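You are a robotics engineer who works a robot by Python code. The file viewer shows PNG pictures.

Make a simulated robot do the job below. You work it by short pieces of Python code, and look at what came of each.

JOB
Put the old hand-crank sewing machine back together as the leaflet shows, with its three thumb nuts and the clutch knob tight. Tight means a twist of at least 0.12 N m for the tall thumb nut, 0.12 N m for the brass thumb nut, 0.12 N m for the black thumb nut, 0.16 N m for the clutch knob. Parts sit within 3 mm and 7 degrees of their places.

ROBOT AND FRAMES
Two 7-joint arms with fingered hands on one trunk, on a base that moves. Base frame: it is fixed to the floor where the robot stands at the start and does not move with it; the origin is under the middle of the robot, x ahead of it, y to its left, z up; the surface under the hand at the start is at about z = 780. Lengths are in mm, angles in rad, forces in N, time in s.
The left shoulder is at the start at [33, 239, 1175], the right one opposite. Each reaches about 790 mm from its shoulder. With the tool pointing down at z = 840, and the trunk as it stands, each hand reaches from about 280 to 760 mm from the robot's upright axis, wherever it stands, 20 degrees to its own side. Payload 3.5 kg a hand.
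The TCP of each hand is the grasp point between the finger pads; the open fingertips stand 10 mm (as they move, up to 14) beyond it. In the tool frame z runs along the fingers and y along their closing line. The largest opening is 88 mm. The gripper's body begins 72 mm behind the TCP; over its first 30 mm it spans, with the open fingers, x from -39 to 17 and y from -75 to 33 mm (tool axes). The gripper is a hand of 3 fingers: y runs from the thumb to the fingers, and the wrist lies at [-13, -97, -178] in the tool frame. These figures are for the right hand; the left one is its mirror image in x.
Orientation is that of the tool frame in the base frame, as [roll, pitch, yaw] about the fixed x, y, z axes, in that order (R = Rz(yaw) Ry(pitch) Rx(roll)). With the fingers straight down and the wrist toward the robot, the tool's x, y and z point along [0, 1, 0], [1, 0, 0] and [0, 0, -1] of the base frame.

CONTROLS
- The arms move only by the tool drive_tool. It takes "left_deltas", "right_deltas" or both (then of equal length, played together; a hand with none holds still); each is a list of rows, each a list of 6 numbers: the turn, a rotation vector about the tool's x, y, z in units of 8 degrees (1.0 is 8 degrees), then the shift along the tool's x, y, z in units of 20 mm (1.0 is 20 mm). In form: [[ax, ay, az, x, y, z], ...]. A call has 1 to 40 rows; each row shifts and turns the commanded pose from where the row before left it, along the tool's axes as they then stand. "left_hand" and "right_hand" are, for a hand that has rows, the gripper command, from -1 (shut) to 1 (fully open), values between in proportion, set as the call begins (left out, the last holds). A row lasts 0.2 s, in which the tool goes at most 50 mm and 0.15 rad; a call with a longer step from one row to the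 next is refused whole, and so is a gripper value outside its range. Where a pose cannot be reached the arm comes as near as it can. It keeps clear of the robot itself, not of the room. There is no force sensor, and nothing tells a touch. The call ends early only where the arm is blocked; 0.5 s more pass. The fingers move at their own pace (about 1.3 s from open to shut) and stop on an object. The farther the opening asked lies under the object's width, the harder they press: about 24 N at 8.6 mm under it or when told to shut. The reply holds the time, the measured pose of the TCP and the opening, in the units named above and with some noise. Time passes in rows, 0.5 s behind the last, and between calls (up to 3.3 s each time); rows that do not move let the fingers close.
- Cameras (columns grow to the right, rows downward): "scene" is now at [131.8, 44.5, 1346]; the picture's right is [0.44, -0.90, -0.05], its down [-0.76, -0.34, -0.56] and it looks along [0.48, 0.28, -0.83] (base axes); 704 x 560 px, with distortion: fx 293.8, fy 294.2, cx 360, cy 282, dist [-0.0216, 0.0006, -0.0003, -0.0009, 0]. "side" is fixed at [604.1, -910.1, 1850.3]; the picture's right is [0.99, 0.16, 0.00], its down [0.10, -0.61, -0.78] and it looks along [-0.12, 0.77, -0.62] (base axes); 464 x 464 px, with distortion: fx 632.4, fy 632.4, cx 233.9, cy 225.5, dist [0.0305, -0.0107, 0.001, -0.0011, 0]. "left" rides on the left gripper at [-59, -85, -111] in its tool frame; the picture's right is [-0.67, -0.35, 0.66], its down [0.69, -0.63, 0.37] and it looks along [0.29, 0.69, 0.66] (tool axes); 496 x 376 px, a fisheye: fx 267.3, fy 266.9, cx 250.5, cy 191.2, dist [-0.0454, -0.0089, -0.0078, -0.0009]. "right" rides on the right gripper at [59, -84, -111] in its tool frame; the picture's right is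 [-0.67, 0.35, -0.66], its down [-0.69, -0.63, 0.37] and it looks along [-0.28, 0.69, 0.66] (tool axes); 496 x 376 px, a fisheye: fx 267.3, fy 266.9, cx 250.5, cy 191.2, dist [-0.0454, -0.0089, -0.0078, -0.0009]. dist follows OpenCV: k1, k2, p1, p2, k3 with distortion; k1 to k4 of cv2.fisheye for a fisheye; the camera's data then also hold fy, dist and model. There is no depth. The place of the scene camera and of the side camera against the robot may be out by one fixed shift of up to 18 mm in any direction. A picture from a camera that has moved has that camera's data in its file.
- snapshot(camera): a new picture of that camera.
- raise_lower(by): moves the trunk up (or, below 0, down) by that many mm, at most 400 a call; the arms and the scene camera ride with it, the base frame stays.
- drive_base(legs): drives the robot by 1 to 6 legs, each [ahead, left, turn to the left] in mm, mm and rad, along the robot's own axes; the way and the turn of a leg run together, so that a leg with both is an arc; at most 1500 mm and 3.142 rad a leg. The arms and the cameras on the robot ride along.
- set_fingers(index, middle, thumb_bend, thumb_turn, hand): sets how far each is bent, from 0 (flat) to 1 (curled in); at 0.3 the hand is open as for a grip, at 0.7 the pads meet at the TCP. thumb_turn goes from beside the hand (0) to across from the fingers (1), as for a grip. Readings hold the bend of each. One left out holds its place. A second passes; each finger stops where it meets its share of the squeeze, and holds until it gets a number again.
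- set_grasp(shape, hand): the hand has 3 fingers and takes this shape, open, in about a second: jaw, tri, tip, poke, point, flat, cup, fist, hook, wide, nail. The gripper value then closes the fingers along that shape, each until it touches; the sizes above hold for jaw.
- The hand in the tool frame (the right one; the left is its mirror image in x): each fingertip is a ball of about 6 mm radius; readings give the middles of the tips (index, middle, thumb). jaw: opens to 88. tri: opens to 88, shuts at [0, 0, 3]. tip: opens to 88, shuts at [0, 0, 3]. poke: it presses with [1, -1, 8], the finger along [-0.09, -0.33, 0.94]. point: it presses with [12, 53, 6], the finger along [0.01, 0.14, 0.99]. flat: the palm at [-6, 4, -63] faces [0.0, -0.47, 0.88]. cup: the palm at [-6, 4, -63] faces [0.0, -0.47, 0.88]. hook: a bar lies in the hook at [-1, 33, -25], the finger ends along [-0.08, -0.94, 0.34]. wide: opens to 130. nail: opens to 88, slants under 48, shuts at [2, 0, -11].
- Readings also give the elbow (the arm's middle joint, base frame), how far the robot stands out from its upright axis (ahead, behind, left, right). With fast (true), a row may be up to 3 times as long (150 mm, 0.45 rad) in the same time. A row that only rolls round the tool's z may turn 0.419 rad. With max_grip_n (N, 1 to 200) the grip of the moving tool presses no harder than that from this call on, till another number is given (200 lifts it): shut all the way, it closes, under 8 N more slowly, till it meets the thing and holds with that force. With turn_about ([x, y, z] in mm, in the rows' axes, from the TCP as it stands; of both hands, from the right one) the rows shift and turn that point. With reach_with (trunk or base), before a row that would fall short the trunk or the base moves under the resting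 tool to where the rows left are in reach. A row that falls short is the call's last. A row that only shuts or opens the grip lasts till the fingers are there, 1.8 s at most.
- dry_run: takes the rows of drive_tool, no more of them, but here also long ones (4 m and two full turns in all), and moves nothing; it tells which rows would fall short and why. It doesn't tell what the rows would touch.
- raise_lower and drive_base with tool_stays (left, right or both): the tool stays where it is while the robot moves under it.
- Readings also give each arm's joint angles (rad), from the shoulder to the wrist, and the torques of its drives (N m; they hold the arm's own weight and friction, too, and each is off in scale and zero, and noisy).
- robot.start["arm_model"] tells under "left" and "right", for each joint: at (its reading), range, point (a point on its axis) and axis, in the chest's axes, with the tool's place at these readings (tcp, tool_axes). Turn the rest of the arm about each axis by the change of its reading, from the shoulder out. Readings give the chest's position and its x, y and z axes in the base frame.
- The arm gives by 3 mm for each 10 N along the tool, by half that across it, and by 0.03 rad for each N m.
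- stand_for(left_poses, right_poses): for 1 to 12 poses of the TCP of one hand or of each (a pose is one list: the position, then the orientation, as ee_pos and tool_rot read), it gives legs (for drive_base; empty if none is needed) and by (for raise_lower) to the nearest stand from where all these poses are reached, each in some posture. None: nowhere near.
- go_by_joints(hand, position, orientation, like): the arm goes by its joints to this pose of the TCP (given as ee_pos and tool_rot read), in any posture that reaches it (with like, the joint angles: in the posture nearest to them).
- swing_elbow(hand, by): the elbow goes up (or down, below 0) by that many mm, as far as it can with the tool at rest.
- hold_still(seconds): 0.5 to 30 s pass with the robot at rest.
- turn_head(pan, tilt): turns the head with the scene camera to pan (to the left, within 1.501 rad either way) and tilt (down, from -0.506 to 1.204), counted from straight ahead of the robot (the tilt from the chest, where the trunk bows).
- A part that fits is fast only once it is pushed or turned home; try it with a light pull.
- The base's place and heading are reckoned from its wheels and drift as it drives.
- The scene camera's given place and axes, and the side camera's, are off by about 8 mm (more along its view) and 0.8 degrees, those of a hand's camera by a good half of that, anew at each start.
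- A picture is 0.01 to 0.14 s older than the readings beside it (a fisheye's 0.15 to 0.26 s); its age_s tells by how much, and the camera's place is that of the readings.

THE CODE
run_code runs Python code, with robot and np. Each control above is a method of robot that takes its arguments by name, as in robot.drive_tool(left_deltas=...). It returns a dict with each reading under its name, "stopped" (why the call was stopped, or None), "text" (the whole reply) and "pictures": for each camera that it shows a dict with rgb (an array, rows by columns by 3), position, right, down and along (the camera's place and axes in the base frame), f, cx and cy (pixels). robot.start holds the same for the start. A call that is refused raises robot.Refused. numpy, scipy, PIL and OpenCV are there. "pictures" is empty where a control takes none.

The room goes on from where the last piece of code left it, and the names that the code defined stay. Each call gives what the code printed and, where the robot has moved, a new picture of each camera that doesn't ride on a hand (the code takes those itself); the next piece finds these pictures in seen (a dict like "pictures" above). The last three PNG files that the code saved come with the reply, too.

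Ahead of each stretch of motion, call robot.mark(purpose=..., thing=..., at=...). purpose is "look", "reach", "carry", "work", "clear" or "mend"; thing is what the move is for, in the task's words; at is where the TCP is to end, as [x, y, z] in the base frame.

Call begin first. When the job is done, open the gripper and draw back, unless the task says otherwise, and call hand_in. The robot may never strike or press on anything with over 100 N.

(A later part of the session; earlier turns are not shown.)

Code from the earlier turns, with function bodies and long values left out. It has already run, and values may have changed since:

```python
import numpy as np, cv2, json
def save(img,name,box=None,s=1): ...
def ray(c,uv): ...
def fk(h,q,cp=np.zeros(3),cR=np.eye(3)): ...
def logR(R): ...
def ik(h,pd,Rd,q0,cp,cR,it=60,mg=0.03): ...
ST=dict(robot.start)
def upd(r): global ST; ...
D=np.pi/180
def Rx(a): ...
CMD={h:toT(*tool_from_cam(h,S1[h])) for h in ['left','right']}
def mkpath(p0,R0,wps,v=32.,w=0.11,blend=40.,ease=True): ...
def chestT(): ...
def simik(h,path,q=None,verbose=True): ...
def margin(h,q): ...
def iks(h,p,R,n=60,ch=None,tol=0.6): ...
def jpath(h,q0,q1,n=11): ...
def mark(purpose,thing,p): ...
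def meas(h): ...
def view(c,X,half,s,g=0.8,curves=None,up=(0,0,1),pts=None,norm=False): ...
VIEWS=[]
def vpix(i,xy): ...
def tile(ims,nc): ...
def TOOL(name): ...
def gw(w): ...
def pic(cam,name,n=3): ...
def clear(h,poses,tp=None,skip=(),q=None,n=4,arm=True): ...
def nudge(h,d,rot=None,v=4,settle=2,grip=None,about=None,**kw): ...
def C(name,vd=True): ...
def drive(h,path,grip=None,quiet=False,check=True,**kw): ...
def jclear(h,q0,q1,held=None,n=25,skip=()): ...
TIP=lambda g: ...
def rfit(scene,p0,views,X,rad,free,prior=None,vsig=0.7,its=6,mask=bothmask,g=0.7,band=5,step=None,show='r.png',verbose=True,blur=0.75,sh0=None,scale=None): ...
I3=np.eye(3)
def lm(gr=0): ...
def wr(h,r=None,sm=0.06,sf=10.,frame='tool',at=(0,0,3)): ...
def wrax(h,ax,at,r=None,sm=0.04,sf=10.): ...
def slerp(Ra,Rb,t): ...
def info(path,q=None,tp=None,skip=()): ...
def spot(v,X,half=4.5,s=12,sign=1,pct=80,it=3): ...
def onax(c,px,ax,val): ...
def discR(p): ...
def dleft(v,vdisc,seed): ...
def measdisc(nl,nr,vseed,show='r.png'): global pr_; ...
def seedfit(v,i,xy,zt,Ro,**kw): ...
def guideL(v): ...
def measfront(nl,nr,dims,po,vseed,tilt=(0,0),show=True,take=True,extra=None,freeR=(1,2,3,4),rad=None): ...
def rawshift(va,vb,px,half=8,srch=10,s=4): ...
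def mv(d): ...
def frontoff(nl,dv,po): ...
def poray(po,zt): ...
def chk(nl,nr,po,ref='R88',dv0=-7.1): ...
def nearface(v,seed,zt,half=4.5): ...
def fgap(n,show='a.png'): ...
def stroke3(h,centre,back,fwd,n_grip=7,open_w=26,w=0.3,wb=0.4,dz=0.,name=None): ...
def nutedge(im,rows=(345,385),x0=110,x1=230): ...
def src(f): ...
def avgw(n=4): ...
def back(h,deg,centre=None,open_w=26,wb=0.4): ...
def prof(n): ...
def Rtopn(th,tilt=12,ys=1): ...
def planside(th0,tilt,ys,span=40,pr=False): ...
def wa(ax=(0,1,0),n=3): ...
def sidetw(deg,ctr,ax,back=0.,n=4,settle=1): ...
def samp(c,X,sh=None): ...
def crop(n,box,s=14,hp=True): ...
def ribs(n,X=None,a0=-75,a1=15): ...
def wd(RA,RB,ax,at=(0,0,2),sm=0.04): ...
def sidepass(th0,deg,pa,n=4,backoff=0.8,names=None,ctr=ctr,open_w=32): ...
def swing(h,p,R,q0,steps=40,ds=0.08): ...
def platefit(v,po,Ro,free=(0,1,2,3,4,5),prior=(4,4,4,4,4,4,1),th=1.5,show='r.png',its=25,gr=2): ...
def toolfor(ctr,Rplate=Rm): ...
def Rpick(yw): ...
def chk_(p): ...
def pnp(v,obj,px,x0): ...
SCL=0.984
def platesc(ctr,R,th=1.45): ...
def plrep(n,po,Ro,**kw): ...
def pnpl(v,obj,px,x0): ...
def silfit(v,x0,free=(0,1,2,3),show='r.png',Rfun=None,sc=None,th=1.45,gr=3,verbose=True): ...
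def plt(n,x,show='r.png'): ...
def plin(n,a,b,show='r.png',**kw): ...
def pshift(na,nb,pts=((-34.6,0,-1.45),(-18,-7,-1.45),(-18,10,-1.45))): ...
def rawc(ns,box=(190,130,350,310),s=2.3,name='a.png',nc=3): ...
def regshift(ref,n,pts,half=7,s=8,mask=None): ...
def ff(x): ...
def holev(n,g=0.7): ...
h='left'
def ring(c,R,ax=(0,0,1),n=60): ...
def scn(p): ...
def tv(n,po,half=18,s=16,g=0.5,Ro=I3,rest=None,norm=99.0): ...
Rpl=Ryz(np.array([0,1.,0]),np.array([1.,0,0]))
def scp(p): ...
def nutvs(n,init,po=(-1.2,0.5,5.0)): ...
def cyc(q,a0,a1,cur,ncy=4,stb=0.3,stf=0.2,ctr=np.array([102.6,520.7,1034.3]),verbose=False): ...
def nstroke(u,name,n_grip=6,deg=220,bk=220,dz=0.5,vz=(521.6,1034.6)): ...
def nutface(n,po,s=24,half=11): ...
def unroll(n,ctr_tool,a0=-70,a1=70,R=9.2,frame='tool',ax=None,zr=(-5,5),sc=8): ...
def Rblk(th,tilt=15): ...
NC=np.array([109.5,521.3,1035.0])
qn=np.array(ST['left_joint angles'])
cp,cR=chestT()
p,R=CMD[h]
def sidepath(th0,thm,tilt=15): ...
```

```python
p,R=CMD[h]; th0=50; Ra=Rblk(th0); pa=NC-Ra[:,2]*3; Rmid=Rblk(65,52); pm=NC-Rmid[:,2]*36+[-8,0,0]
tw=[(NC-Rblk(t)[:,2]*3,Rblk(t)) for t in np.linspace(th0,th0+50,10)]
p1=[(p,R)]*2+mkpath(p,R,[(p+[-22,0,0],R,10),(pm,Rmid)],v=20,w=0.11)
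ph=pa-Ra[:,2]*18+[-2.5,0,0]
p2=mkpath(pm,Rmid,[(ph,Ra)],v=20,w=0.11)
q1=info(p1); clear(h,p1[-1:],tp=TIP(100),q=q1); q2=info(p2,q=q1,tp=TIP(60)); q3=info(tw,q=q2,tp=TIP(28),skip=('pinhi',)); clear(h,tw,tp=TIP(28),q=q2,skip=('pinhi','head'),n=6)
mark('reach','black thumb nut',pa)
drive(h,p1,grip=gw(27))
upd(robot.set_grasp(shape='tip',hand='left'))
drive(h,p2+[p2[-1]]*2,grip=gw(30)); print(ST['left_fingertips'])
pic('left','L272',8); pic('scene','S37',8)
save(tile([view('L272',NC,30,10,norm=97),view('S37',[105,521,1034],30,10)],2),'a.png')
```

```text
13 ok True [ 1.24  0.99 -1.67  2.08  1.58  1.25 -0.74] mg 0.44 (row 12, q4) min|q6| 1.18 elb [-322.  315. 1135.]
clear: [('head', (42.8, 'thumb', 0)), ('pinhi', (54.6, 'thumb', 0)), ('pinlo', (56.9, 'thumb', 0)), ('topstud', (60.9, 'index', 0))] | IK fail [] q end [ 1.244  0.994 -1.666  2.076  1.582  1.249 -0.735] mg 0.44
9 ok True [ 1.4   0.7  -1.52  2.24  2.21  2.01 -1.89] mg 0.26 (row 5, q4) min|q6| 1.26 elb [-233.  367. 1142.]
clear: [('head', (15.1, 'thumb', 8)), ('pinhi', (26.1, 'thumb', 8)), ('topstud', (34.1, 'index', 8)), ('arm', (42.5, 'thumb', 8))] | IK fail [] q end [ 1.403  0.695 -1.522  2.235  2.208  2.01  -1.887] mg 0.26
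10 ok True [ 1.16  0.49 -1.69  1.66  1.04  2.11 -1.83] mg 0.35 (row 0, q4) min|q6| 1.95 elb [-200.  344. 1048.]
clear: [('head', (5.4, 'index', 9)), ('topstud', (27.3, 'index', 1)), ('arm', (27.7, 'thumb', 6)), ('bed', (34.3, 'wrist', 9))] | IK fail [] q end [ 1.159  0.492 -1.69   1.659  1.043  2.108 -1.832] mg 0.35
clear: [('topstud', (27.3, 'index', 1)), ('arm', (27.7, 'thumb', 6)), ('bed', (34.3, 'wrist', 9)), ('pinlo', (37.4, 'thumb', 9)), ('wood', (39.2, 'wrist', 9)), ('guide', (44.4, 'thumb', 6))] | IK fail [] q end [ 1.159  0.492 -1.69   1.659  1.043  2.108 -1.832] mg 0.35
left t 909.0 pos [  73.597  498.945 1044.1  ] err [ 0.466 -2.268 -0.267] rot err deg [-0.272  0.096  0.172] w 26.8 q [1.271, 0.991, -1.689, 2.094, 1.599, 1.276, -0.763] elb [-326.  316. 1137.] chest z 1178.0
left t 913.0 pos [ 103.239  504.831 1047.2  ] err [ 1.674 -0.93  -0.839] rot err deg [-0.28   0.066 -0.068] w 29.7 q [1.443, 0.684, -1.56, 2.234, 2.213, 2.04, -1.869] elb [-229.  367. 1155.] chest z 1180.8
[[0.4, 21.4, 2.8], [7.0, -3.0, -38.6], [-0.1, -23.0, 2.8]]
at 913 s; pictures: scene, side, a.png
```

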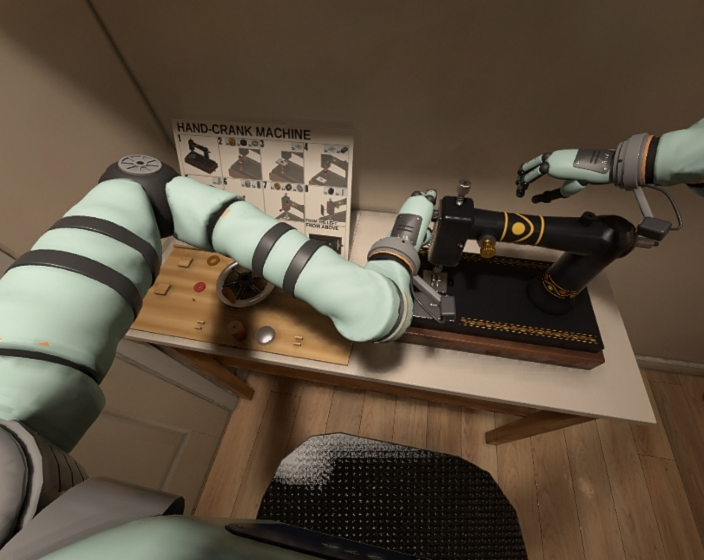

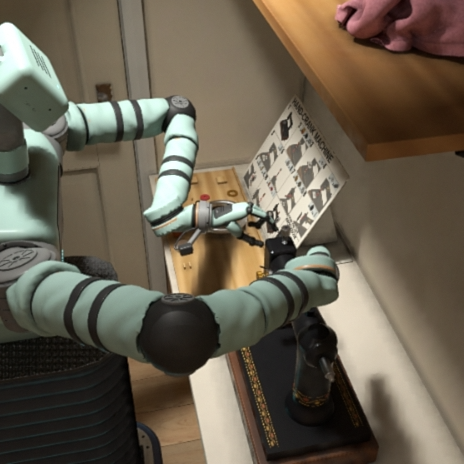

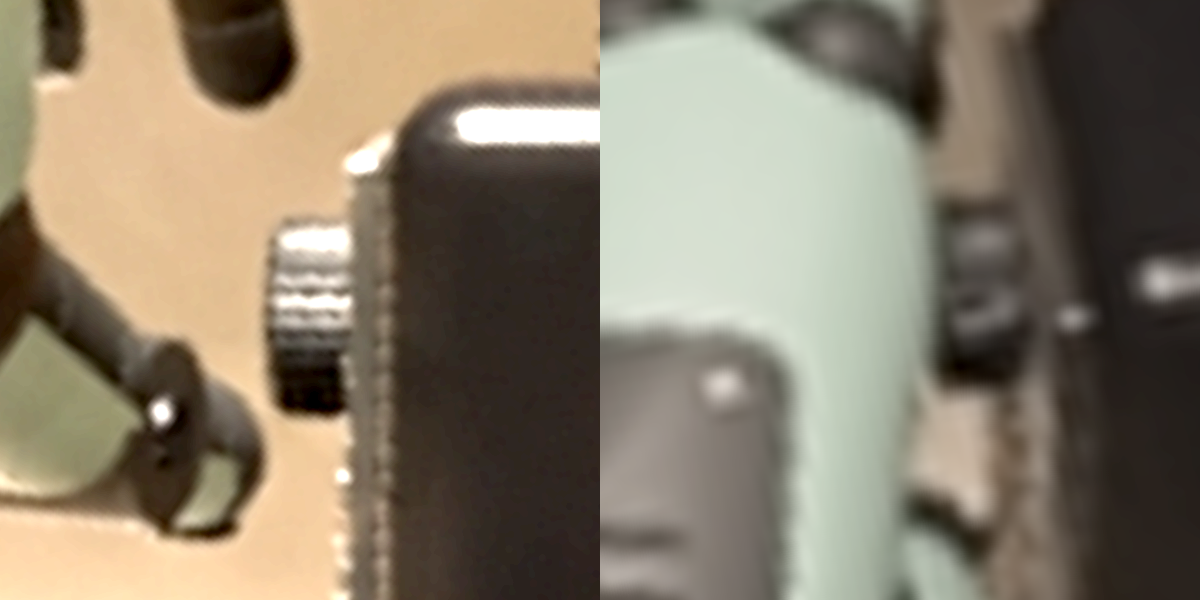

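```python
def scq(p):
    return platesc(np.array(p[:3]),Rx(-0.5*D)@Rpl,th=1.45)+[('c',np.array([p[0]-1.45-p[4]/2,p[1]+0.2,p[2]+35.3+p[5]]),Rpl,(p[3],p[4]/2),'n')]
pq=rfit(scq,[117.5,520.5,999,9.4,8.4,0],['L272'],[116,510,1000],60,[0,1,2,3,4,5],prior=[3,3,3,.3,.5,.4],vsig=0,mask=lm(2),its=25,blur=0.6,scale=8,show='r.png')
pt,Rt_=TOOL('L272'); print(pt,meas(h)[0],CMD[h][0])
nm=np.array([pq[0]-1.45-4.2,pq[1]+0.2,pq[2]+35.3+pq[5]]); print('nut mid',nm,'in tool',(nm-pt)@Rt_)
```

```text
rfit [118.81  516.446 999.123   9.668   9.133  -0.201] 
  sd [0.055 0.326 0.132 0.213 0.113 0.244] last step 0.03 sig [np.float64(11.4)] sh 
[ 102.566  505.272 1045.318] [ 103.239  504.831 1047.2  ] [ 101.565  505.761 1048.039]
nut mid [ 113.16   516.646 1034.222] in tool [-6.149 -1.089 18.048]
at 913 s; pictures: r.png
```

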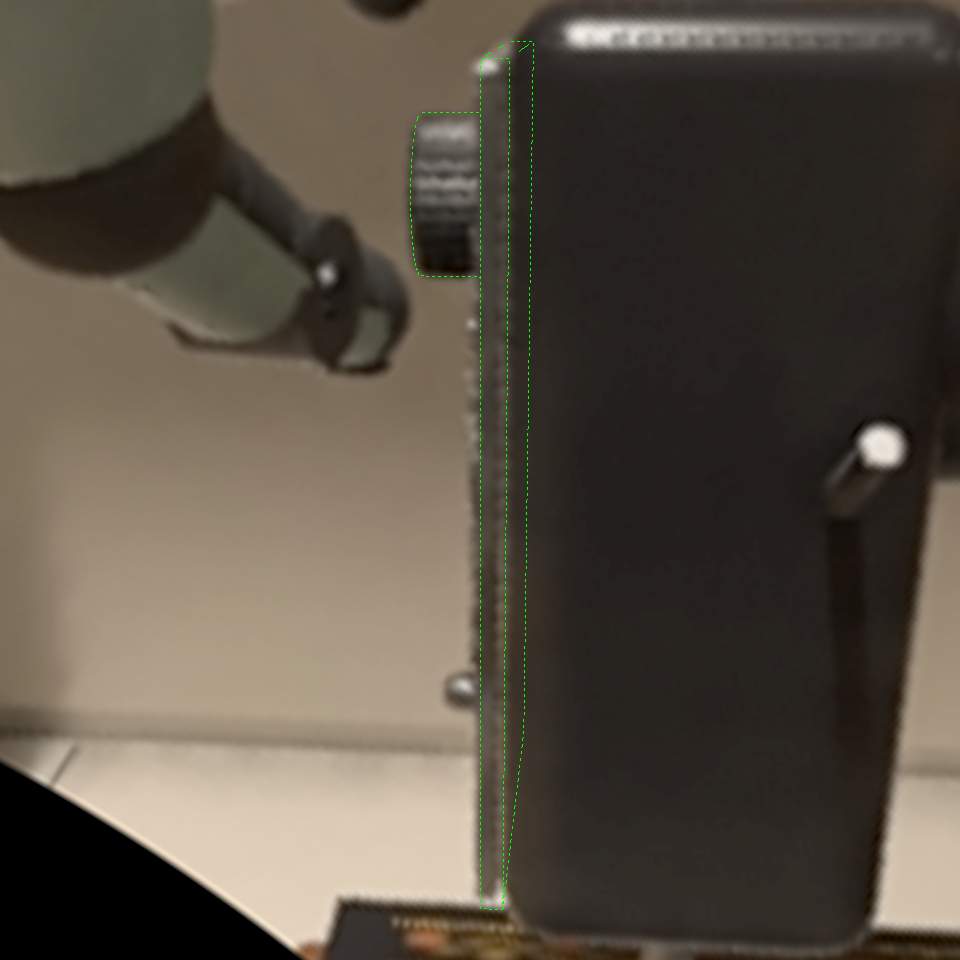

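```python
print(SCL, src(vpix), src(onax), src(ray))
im=view('L272',[116,510,1000],60,8); k=len(VIEWS)-1
c,o,ex,ey,s=VIEWS[k]
def vray(x,y):
    d=o+ex*x/s+ey*y/s-c['position']; return d/np.linalg.norm(d)
def atv(x,y,v):
    d=vray(x,y); return c['position']+d*(v-c['position'][1])/d[1]
print(c['position'])
for v in (516,518,520.5):
    print(v,'nut',atv(446,194.5,v).round(1),'pin',atv(460,688,v).round(1),'corners',atv(487,60,v-22).round(1),atv(487,908,v-22).round(1),'guide',atv(882,446,v-40.8).round(1))
```

```text
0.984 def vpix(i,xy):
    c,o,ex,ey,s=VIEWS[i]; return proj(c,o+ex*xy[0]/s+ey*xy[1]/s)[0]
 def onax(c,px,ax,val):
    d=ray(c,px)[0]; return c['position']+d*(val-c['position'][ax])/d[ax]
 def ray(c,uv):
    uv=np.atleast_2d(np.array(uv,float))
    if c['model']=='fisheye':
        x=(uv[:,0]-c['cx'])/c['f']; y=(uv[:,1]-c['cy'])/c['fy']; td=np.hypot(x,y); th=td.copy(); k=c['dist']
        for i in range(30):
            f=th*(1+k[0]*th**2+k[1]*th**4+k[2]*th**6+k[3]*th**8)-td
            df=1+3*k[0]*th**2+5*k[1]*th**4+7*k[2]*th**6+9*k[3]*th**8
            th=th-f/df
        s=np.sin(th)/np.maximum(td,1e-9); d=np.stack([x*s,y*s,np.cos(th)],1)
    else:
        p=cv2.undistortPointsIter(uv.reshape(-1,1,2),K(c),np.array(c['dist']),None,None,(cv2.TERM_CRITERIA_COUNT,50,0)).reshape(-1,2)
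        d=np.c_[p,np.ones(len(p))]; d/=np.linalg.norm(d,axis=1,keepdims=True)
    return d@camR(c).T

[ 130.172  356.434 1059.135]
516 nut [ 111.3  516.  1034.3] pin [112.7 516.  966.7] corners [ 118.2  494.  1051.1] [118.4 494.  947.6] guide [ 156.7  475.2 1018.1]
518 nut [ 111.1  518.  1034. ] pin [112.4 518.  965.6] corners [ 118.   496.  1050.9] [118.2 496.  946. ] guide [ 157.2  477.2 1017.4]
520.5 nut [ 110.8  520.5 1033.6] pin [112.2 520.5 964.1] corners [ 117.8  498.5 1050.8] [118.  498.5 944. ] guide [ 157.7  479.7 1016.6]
at 913 s; pictures: none, as the robot has not moved
```

```python
nudge(h,[6.3,10.6,-9.6],v=5,settle=2)
print(wr(h,frame='table'),ST['left_fingertips'])
pic('left','L273',10)
def nview(n,X=(112,518,1034),half=24,s=14):
    pt,Rt_=TOOL(n); T=np.array(C(n)['st']['left_fingertips'])[[0,2]]; P=pt+T@Rt_.T
    return view(n,X,half,s,norm=97,pts=np.vstack([P,pt+Rt_[:,2]*3]))
save(nview('L273'),'a.png')
pq=rfit(scq,[118.3,518,999,9.6,8.9,-0.2],['L273'],[116,510,1000],60,[0,2],prior=[3,3,3,.3,.5,.4],vsig=0,mask=lm(2),its=25,blur=0.6,scale=6,show='r.png')
pt,Rt_=TOOL('L273'); nm=np.array([pq[0]-1.45-4.2,pq[1]+0.2,pq[2]+35.3+pq[5]]); print(pt,'nut mid',nm,'in tool',(nm-pt)@Rt_,'ball to plate',pq[0]-1.45-(pt+3*Rt_[:,2])[0])
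```

```text
left t 914.3 pos [ 106.204  515.894 1040.3  ] err [-1.661 -0.467  1.861] rot err deg [-0.236 -0.002 -0.059] w 29.7 q [1.429, 0.668, -1.559, 2.182, 2.229, 1.986, -1.834] elb [-227.  371. 1148.] chest z 1180.8
(array([0.2, 1. , 0. ]), array([-0.009,  0.002, -0.05 ]), 0.052) [[0.4, 21.4, 2.8], [7.0, -3.0, -38.6], [-0.1, -23.0, 2.8]]
rfit [119.553 518.    998.357   9.6     8.9    -0.2  ] 
  sd [0.039 0.06 ] last step 0.03 sig [np.float64(11.7)] sh 
[ 106.721  516.464 1038.634] nut mid [ 113.903  518.2   1033.457] in tool [-5.724 -2.832  6.373] ball to plate 10.602400870953005
at 914 s; pictures: scene, side, a.png, r.png
```

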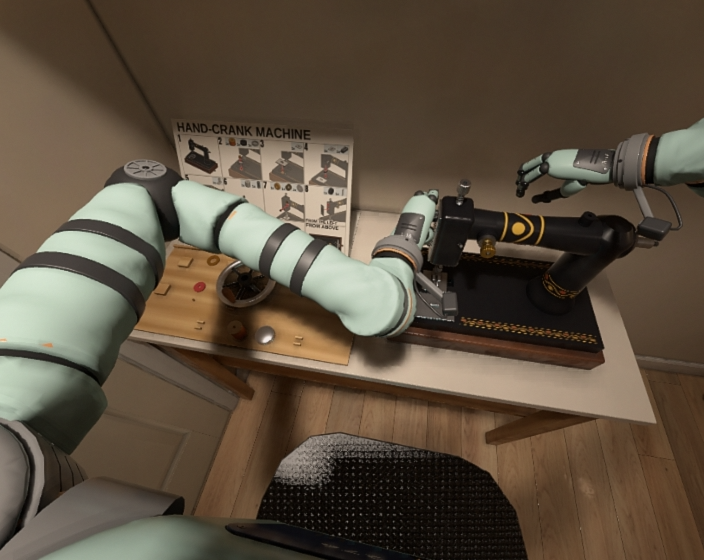

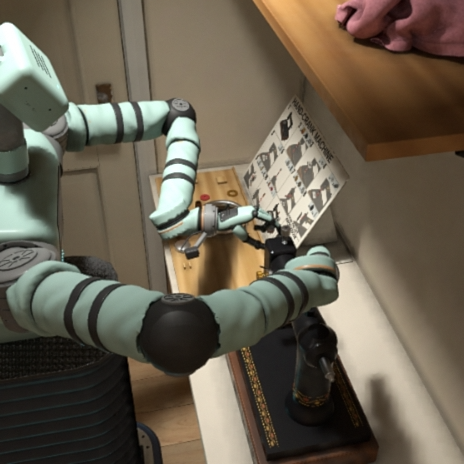

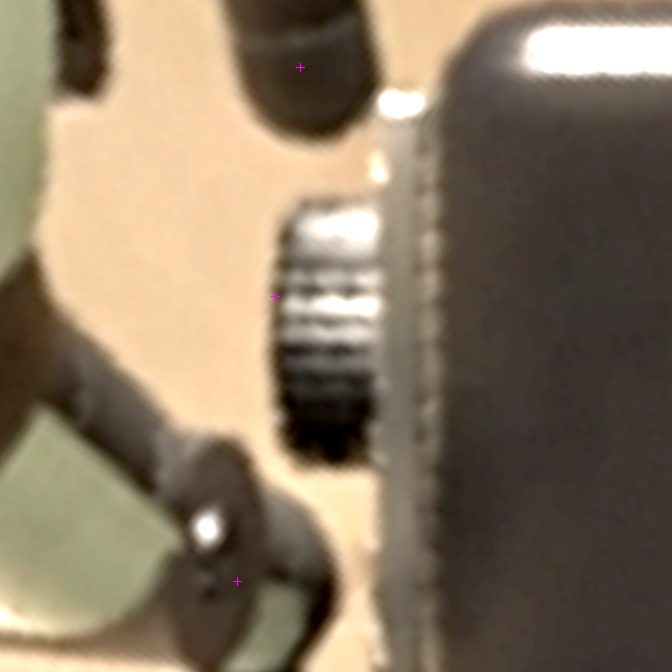

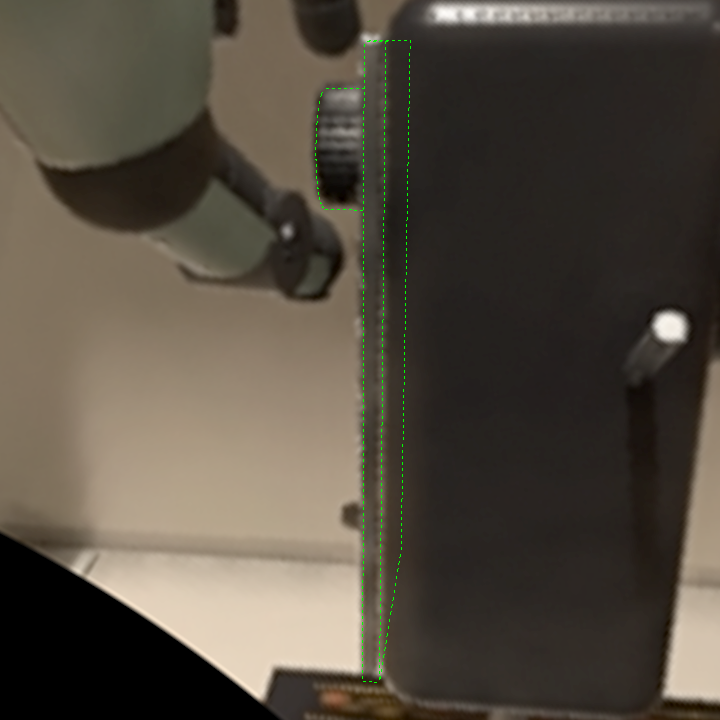

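```python
def scq2(p):
    R_=Rx(-0.5*D)@Rpl
    return platesc(np.array(p[:3]),R_,th=1.45)[:1]+[('c',np.array([p[0]-1.45-p[4]/2,p[1]+0.2,p[2]+34.54+p[5]]),Rpl,(p[3],p[4]/2),'n'),('b',np.array([p[0]+1.45+24,p[1]-0.5,p[2]-3]),I3,(24,24,52),'head')]
def nfit(n,init,free=(0,1,2,5),show='r.png'):
    pq=rfit(scq2,init,[n],[116,510,1000],60,list(free),prior=[3,3,3,.3,.5,.5],vsig=0,mask=lambda c,X: lm(2)(c,X),its=25,blur=0.6,scale=7,show=show,verbose=True)
    pt,Rt_=TOOL(n); nm=np.array([pq[0]-1.45-4.2,pq[1]+0.2,pq[2]+34.54+pq[5]]); print(n,pt.round(1),'nut mid',nm.round(1),'in tool',((nm-pt)@Rt_).round(1),'ball to plate %.1f'%(pq[0]-1.45-(pt+3*Rt_[:,2])[0])); return pq
pq=nfit('L273',[119.3,517,998.6,9.6,8.9,0.6])
pq2=nfit('L272',[118.8,517,999,9.6,8.9,0.6],show='r2.png')
```

```text
rfit [118.945 521.641 998.492   9.6     8.9    -0.536] 
  sd [0.029 0.096 0.155 0.188] last step 0.03 sig [np.float64(12.3)] sh 
L273 [ 106.7  516.5 1038.6] nut mid [ 113.3  521.8 1032.5] in tool [-4.3 -1.2  9.5] ball to plate 10.0
rfit [ 118.036  521.425 1000.406    9.6      8.9     -1.66 ] 
  sd [0.03  0.118 0.063 0.15 ] last step 0.04 sig [np.float64(11.2)] sh 
L272 [ 102.6  505.3 1045.3] nut mid [ 112.4  521.6 1033.3] in tool [-4.3  1.4 22.1] ball to plate 13.2
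at 914 s; pictures: r.png, r2.png
```

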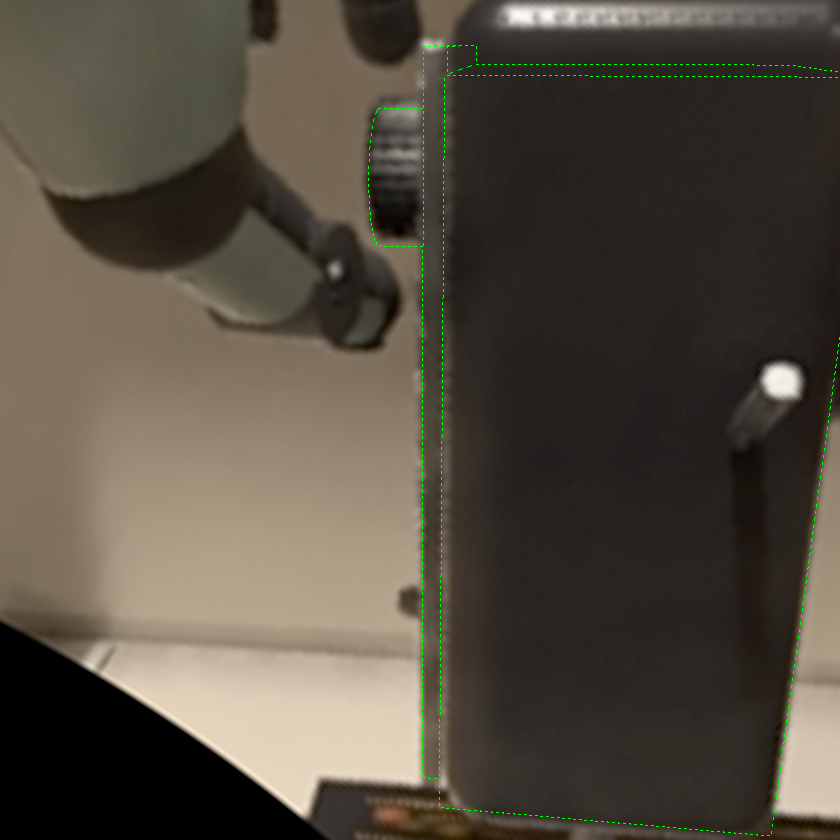

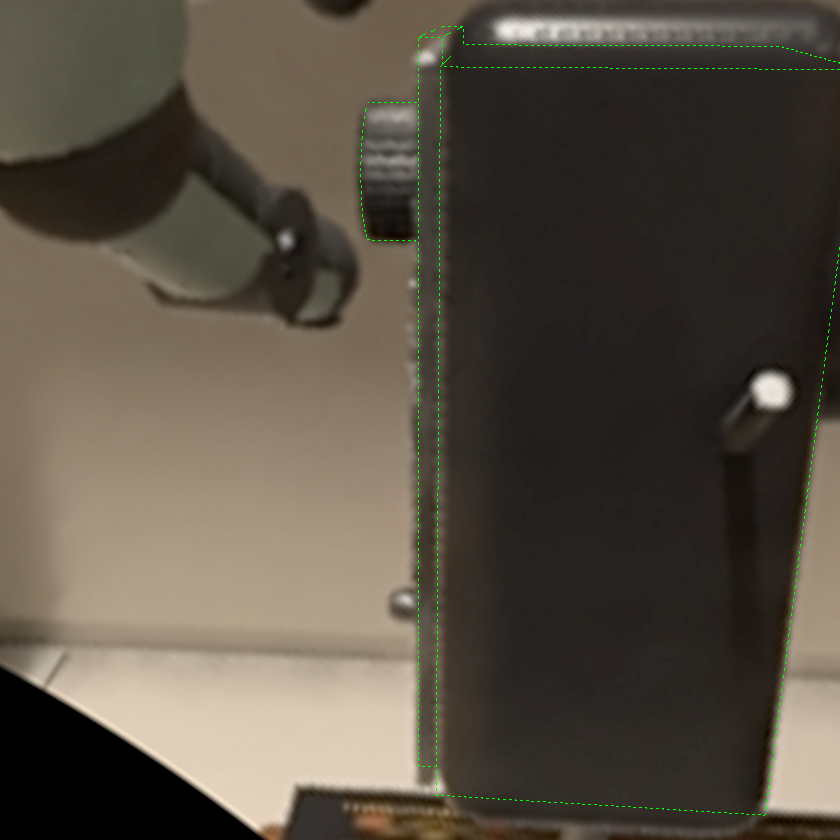

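```python
ims=[]; ks=[]
for X in ([117,497,1050],[117,497,947],[112,519,1034],[112,519,965]):
    im=view('L273',X,12,22,g=0.7); ks.append(len(VIEWS)-1)
    for t in range(0,528,44): cv2.line(im,(0,t),(8,t),(0,255,0),1)
    ims.append(im)
save(tile(ims,2),'a.png')
```

```text
at 914 s; pictures: a.png
```

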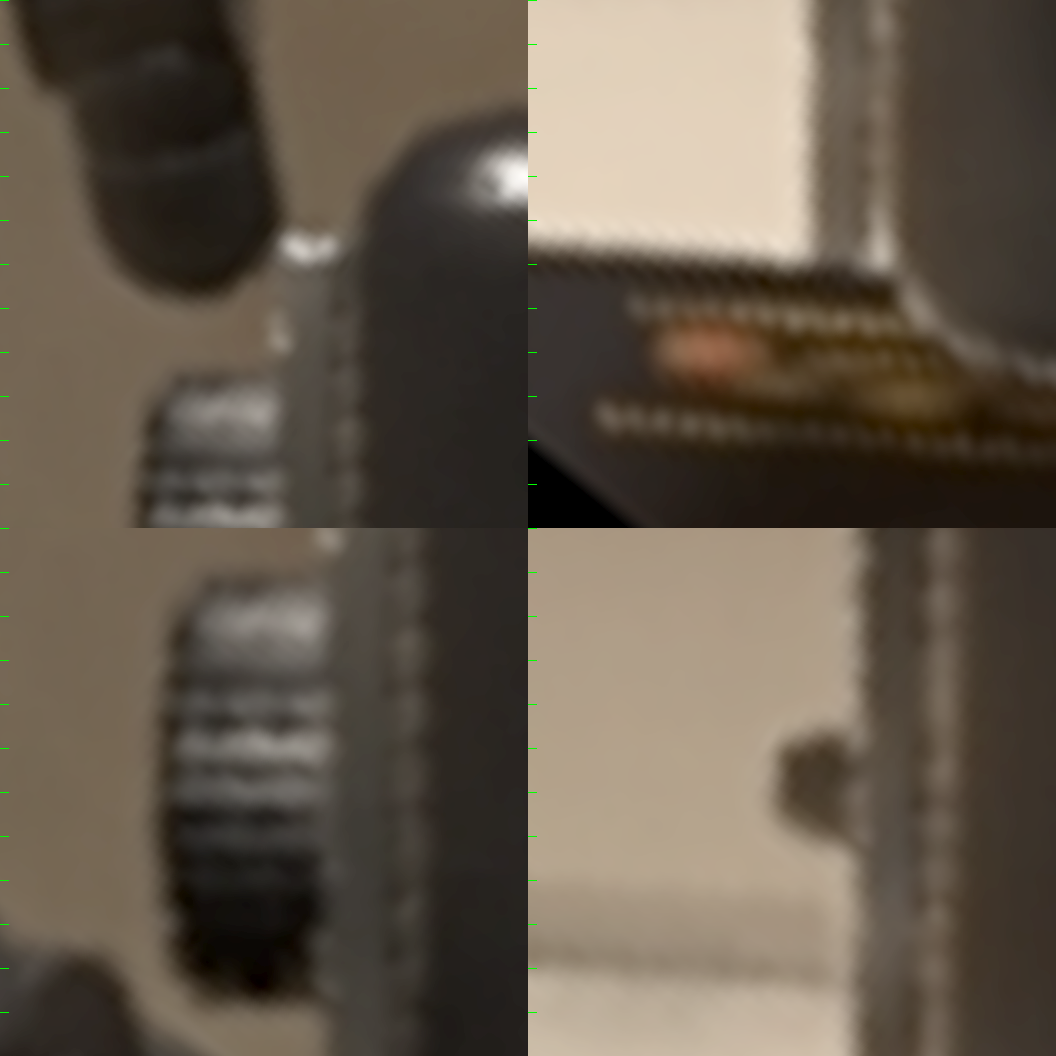

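```python
def vat(k,xy,ax,val):
    c,o,ex,ey,s=VIEWS[k]; d=o+ex*xy[0]/s+ey*xy[1]/s-c['position']; return c['position']+d*(val-c['position'][ax])/d[ax]
for v in (516,518,520):
    a=vat(ks[0],(310,240),1,v-21.65); b=vat(ks[1],(845-528,268),1,v-21.65); n1=vat(ks[2],(260,585-528),1,v); n2=vat(ks[2],(250,1002-528),1,v); pn=vat(ks[3],(825-528,783-528),1,v)
    print(v,'plate len %.1f'%(a[2]-b[2]),'top',a.round(1),'nut dia %.1f'%(n1[2]-n2[2]),'nut z %.1f'%((n1[2]+n2[2])/2),'spacing %.1f'%((n1[2]+n2[2])/2-pn[2]),'outer face u',vat(ks[2],(163,790-528),1,v-9.3)[0].round(1),vat(ks[2],(185,600-528),1,v)[0].round(1),'plate face u',vat(ks[2],(328,790-528),1,v-21.65)[0].round(1))
```

```text
516 plate len 101.9 top [ 119.4  494.4 1051.1] nut dia 18.7 nut z 1034.2 spacing 66.9 outer face u 109.5 108.9 plate face u 118.1
518 plate len 103.5 top [ 119.2  496.4 1051.1] nut dia 19.0 nut z 1034.0 spacing 67.8 outer face u 109.2 108.6 plate face u 117.8
520 plate len 105.2 top [ 118.9  498.4 1051.1] nut dia 19.2 nut z 1033.7 spacing 68.7 outer face u 108.8 108.2 plate face u 117.5
at 914 s; pictures: none, as the robot has not moved
```

```python
nudge(h,[3.7,0.5,-2.9],v=3,settle=2)
print(wr(h,frame='table'),ST['left_fingertips'])
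pic('left','L274',12)
save(nview('L274'),'a.png')
def npos(n,init=(119.1,519.0,999.0,9.6,8.9,-0.45),show='r.png'):
    def sc(p): return [('c',np.array([p[0]-1.45-p[4]/2,p[1],p[2]+35.3+p[5]]),Rpl,(p[3],p[4]/2),'n'),('b',np.array([p[0],p[1],p[2]]),I3,(1.45,21.65,51.95),'pl')]
    pq=rfit(sc,init,[n],[113,519,1034],15,[0,2],prior=[3,3,3,.3,.5,.5],vsig=0,mask=lm(2),its=25,blur=0.6,show=show,verbose=False)
    pt,Rt_=TOOL(n); nm=np.array([pq[0]-1.45-6.0,pq[1],pq[2]+35.3+pq[5]]); print(n,pt.round(1),'grip centre',nm.round(1),'in tool',((nm-pt)@Rt_).round(1),'ball to plate %.1f'%(pq[0]-1.45-(pt+3*Rt_[:,2])[0])); return nm,pt,Rt_
npos('L273',show=None); nm,pt,Rt_=npos('L274')
```

```text
left t 915.3 pos [ 111.646  515.887 1036.8  ] err [ 0.081 -0.975  1.261] rot err deg [-0.236 -0.002 -0.059] w 32.2 q [1.426, 0.653, -1.559, 2.168, 2.224, 1.99, -1.836] elb [-223.  370. 1144.] chest z 1180.8
(array([-1.9, -0.4,  0.7]), array([0.013, 0.003, 0.011]), 0.052) [[0.2, 21.6, 3.6], [7.0, -3.0, -38.6], [0.6, -21.9, 1.6]]
L273 [ 106.7  516.5 1038.6] grip centre [ 111.8  519.  1034. ] in tool [-3.6 -1.9  6.1] ball to plate 10.3
L274 [ 110.8  516.3 1034.3] grip centre [ 112.3  519.  1031.7] in tool [-0.5 -0.2  4. ] ball to plate 6.7
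at 915 s; pictures: scene, side, a.png, r.png
```

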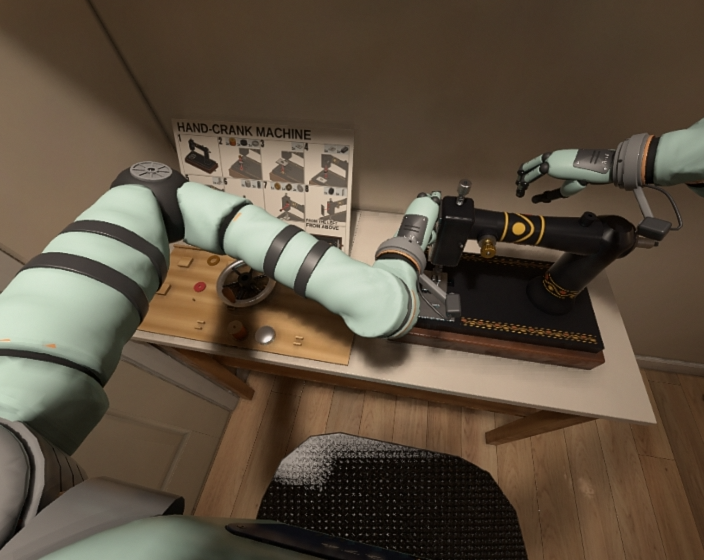

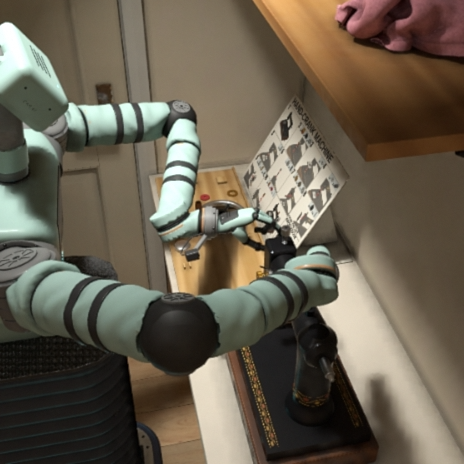

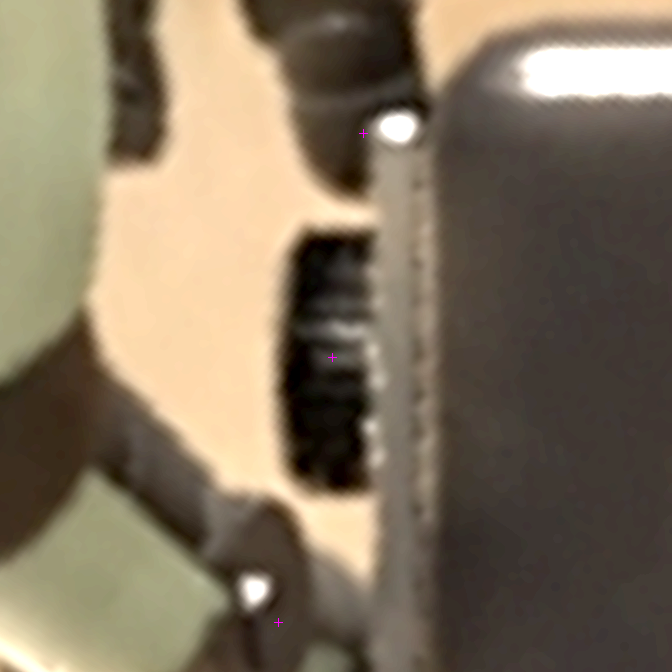

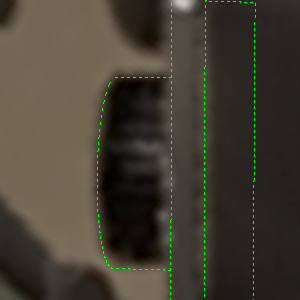

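```python
def bribs(n,a0=-60,a1=60,sc=9):
    nm,pt,Rt_=npos(n,show=None); c=C(n); cf=dict(c); cf['rgb']=c['rgb'].astype(np.float32)
    an=np.arange(a0,a1,1/sc)*D; uu=np.arange(-3.5,4,1/12.)
    P=nm+np.stack(np.broadcast_arrays(uu[:,None],-9.3*np.cos(an)[None],-9.3*np.sin(an)[None]),-1); s=samp(cf,P).mean(2)+6
    s=(s/cv2.GaussianBlur(s,(0,0),sigmaX=6*sc,sigmaY=1)-1)*500+128; o=np.repeat(np.clip(s,0,255).astype(np.uint8)[...,None],3,2).copy()
    for a in range(a0,a1,10): cv2.line(o,(int((a-a0)*sc),0),(int((a-a0)*sc),6),(0,255,255),1)
    cv2.putText(o,n,(2,20),0,.5,(255,0,0),1); return o
mark('work','black thumb nut',CMD[h][0])
p,R=CMD[h]; ctrB=p+R@np.array([-0.5,-0.2,4.0]); print(ctrB)
drive(h,[(p+[0,0.5,-0.4],R)]*4,grip=-1,max_grip_n=200,quiet=True); print('shut',ST['left_fingertips'],wrax(h,(1,0,0),(0,0,3)),wr(h)[0])
pic('left','L275',12)
save(tile([bribs(n) for n in ('L273','L274','L275')],1),'b.png'); save(nview('L275'),'a.png')
```

```text
[ 113.083  519.593 1032.985]
shut [[0.1, 17.3, 4.4], [7.0, -3.0, -38.6], [1.2, -13.1, 3.0]] (array([-1.2,  0.5,  0.3]), -0.133, 0.13) [1.2 0.1 0.1]
L273 [ 106.7  516.5 1038.6] grip centre [ 111.8  519.  1034. ] in tool [-3.6 -1.9  6.1] ball to plate 10.3
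L274 [ 110.8  516.3 1034.3] grip centre [ 112.3  519.  1031.7] in tool [-0.5 -0.2  4. ] ball to plate 6.7
L275 [ 111.1  516.5 1033.8] grip centre [ 111.7  519.  1033.5] in tool [0.  1.4 2.1] ball to plate 5.8
at 917 s; pictures: scene, side, b.png, a.png
```

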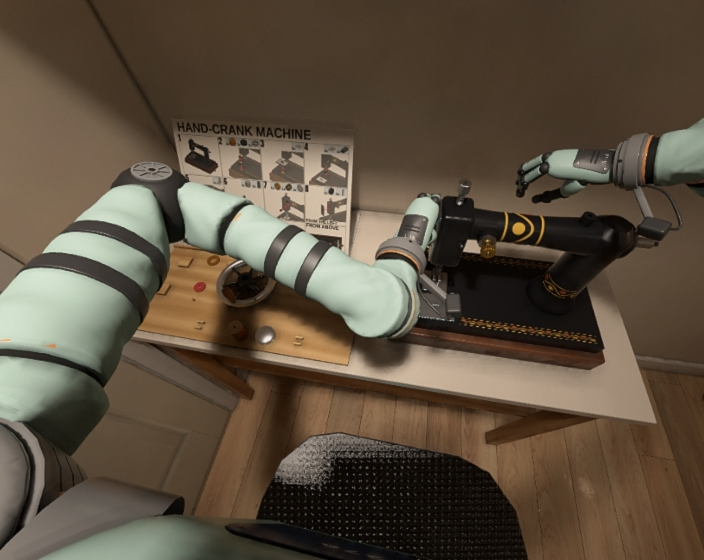

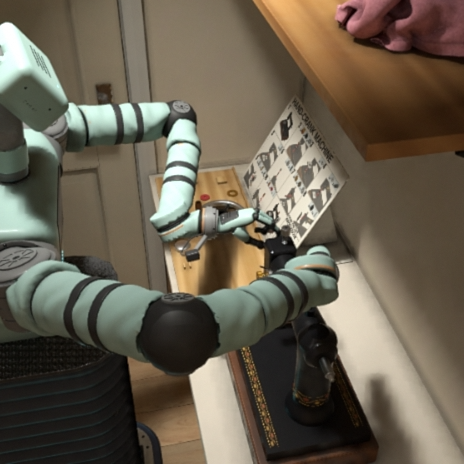

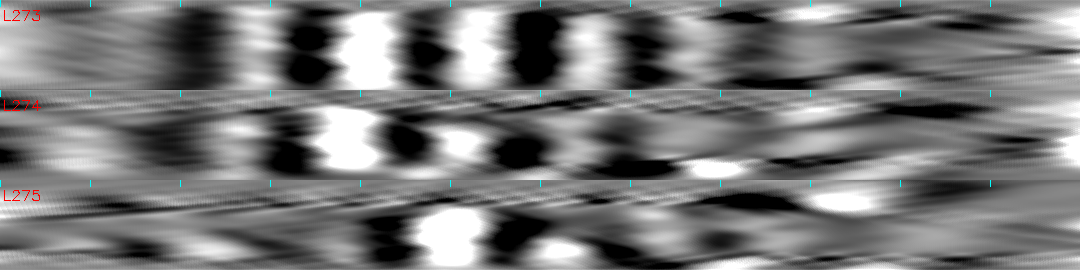

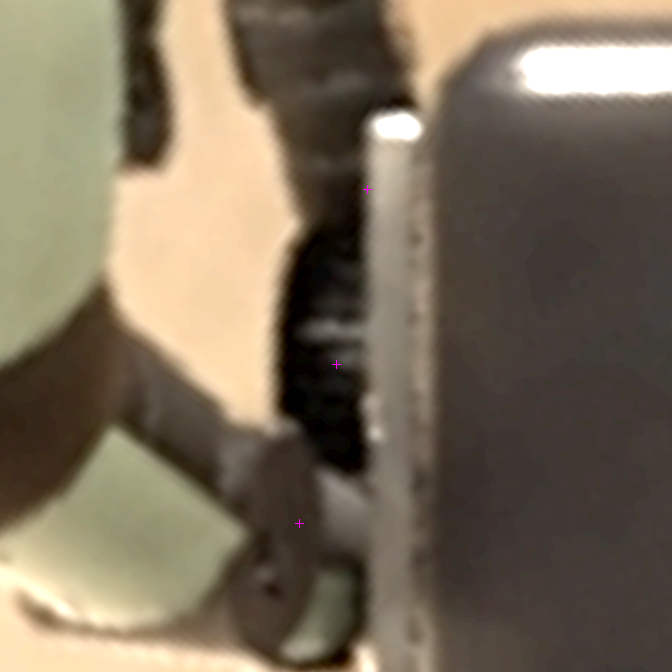

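```python
r=robot.snapshot(camera='left'); print([k for k in r]); print(r['text'][:1200])
pic('left','L276',10); save(tile([nview('L275'),nview('L276')],2),'a.png')
```

```text
['stopped', 'text', 'taken', 'pictures']
taken
at 917 s; pictures: a.png
```

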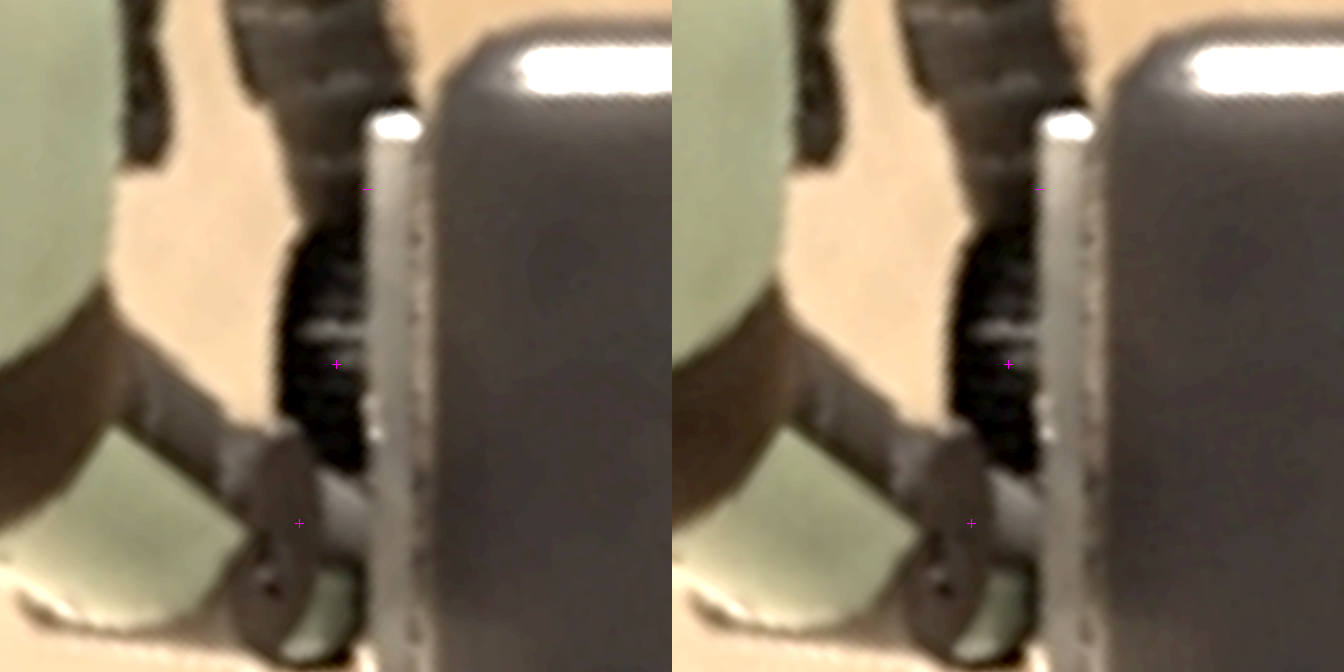

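```python
ctrB=CMD[h][0]+CMD[h][1]@np.array([-0.5,0.5,4.0])
sidetw(8,ctrB,(1,0,0),back=0,n=2,settle=0); print('tw',ST['left_fingertips'],wrax(h,(1,0,0),(0,0,3)),wr(h)[0],ST['left_width'],ST['left_bend'])
pic('left','L277',10); save(tile([nview('L276'),nview('L277')],2),'a.png')
```

```text
tw [[-0.2, 13.9, 2.5], [6.0, -3.8, -45.2], [-0.2, -8.6, 1.8]] (array([-3.7, -6. ,  2.9]), -0.117, 0.129) [ 1.8 -1.1 -7.2] 12.9 [0.62, 0.98, 0.66, 1.0]
at 917 s; pictures: scene, side, a.png
```

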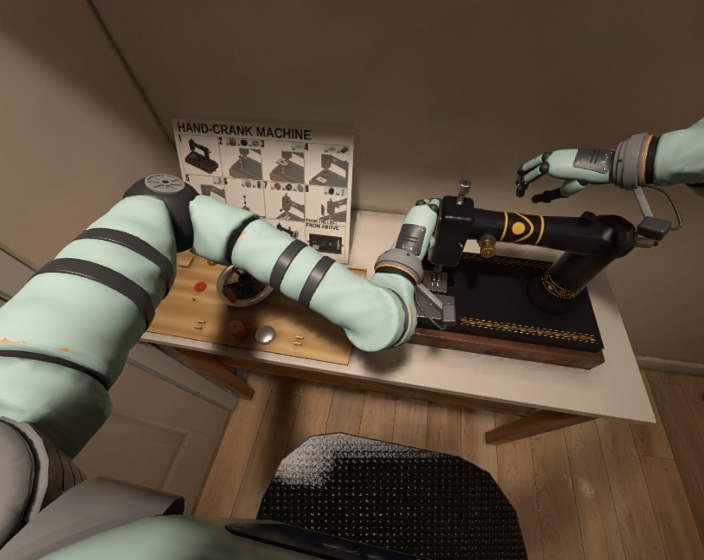

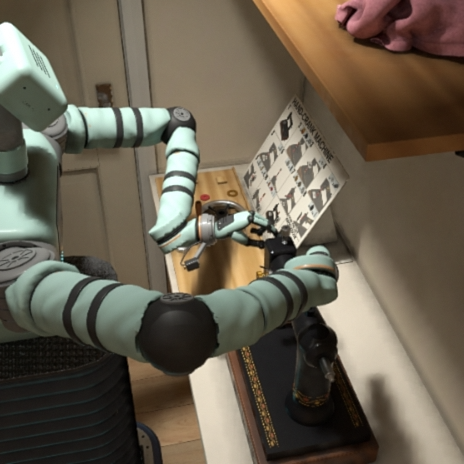

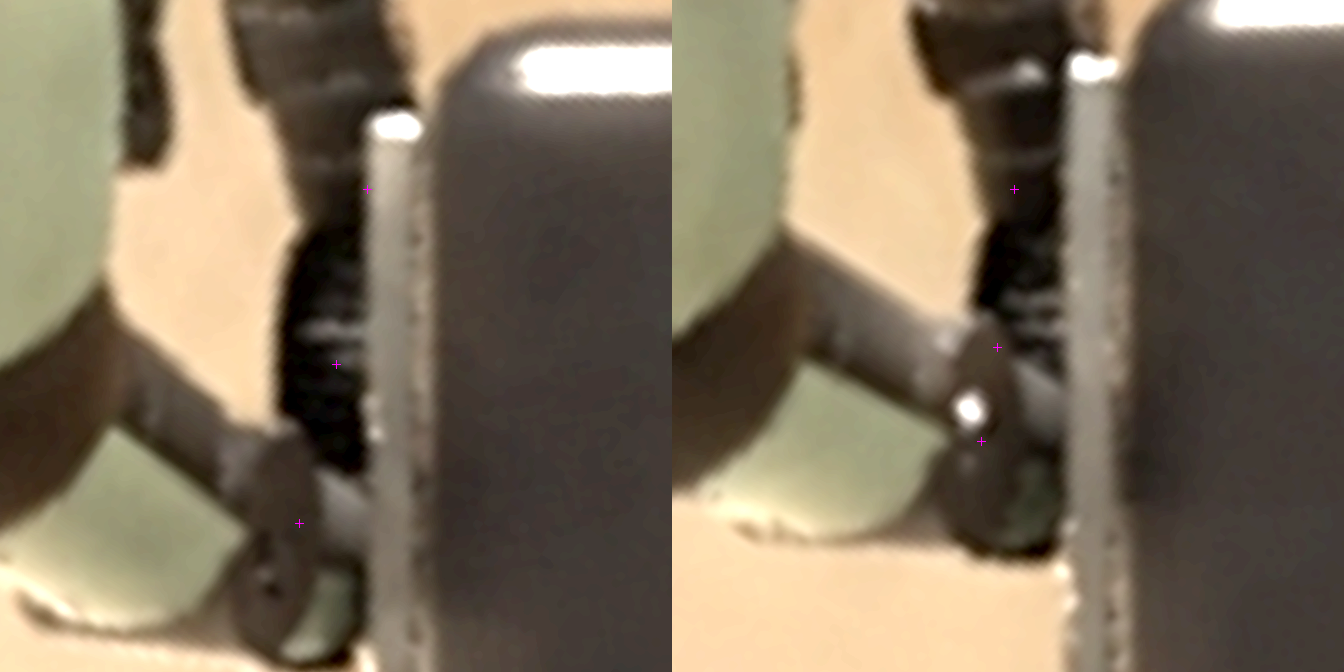

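```python
ctrB=np.array([112.8,522.8,1032.8]); OFFB=np.array([-0.5,0,2.9])
def bback(th0,open_w=29,ctr=None,off=None,pre=2,settle=1):
    ctr=ctrB if ctr is None else ctr; off=OFFB if off is None else off
    Ra=Rblk(th0); p,R=CMD[h]; path=[(p,R)]*pre; m=max(2,int(np.ceil(np.linalg.norm(logR(R.T@Ra))/0.14))); wts=np.ones(m+1); wts[0]=wts[-1]=0.5
    for s in np.cumsum(wts)/wts.sum():
        Rn_=slerp(R,Ra,min(s,1)); o=(1-s)*(R.T@(p-ctr))-s*off; path.append((ctr+Rn_@o,Rn_))
    drive(h,path+[path[-1]]*settle,grip=gw(open_w) if pre else None,quiet=True)
bback(48); print(ST['left_fingertips'],wr(h)[0]); pic('left','L278',12); npos('L278',init=(119.1,522.3,999.0,9.6,8.9,-0.45),show=None)
p,R=CMD[h]
drive(h,[(p,R)]*5,grip=-1,max_grip_n=200,quiet=True); print('shut',ST['left_fingertips'],wrax(h,(1,0,0),(0,0,3)),wr(h)[0],ST['left_width'])
pic('left','L279',8); save(tile([nview('L278'),nview('L279')],2),'a.png')
```

```text
[[0.8, 16.3, 1.3], [7.1, -3.7, -47.2], [-1.0, -14.0, 1.3]] [ 1.9 -0.4 -3.6]
L278 [ 110.6  519.7 1034. ] grip centre [ 111.9  522.3 1034. ] in tool [-0.8  1.8  2.2] ball to plate 6.6
shut [[0.4, 14.2, 2.2], [6.7, -2.5, -48.7], [-0.2, -11.5, 0.6]] (array([-2.4, -1. , -1.7]), -0.011, 0.13) [ 2.4 -2.  -0.2] 18.8
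at 921 s; pictures: scene, side, a.png
```

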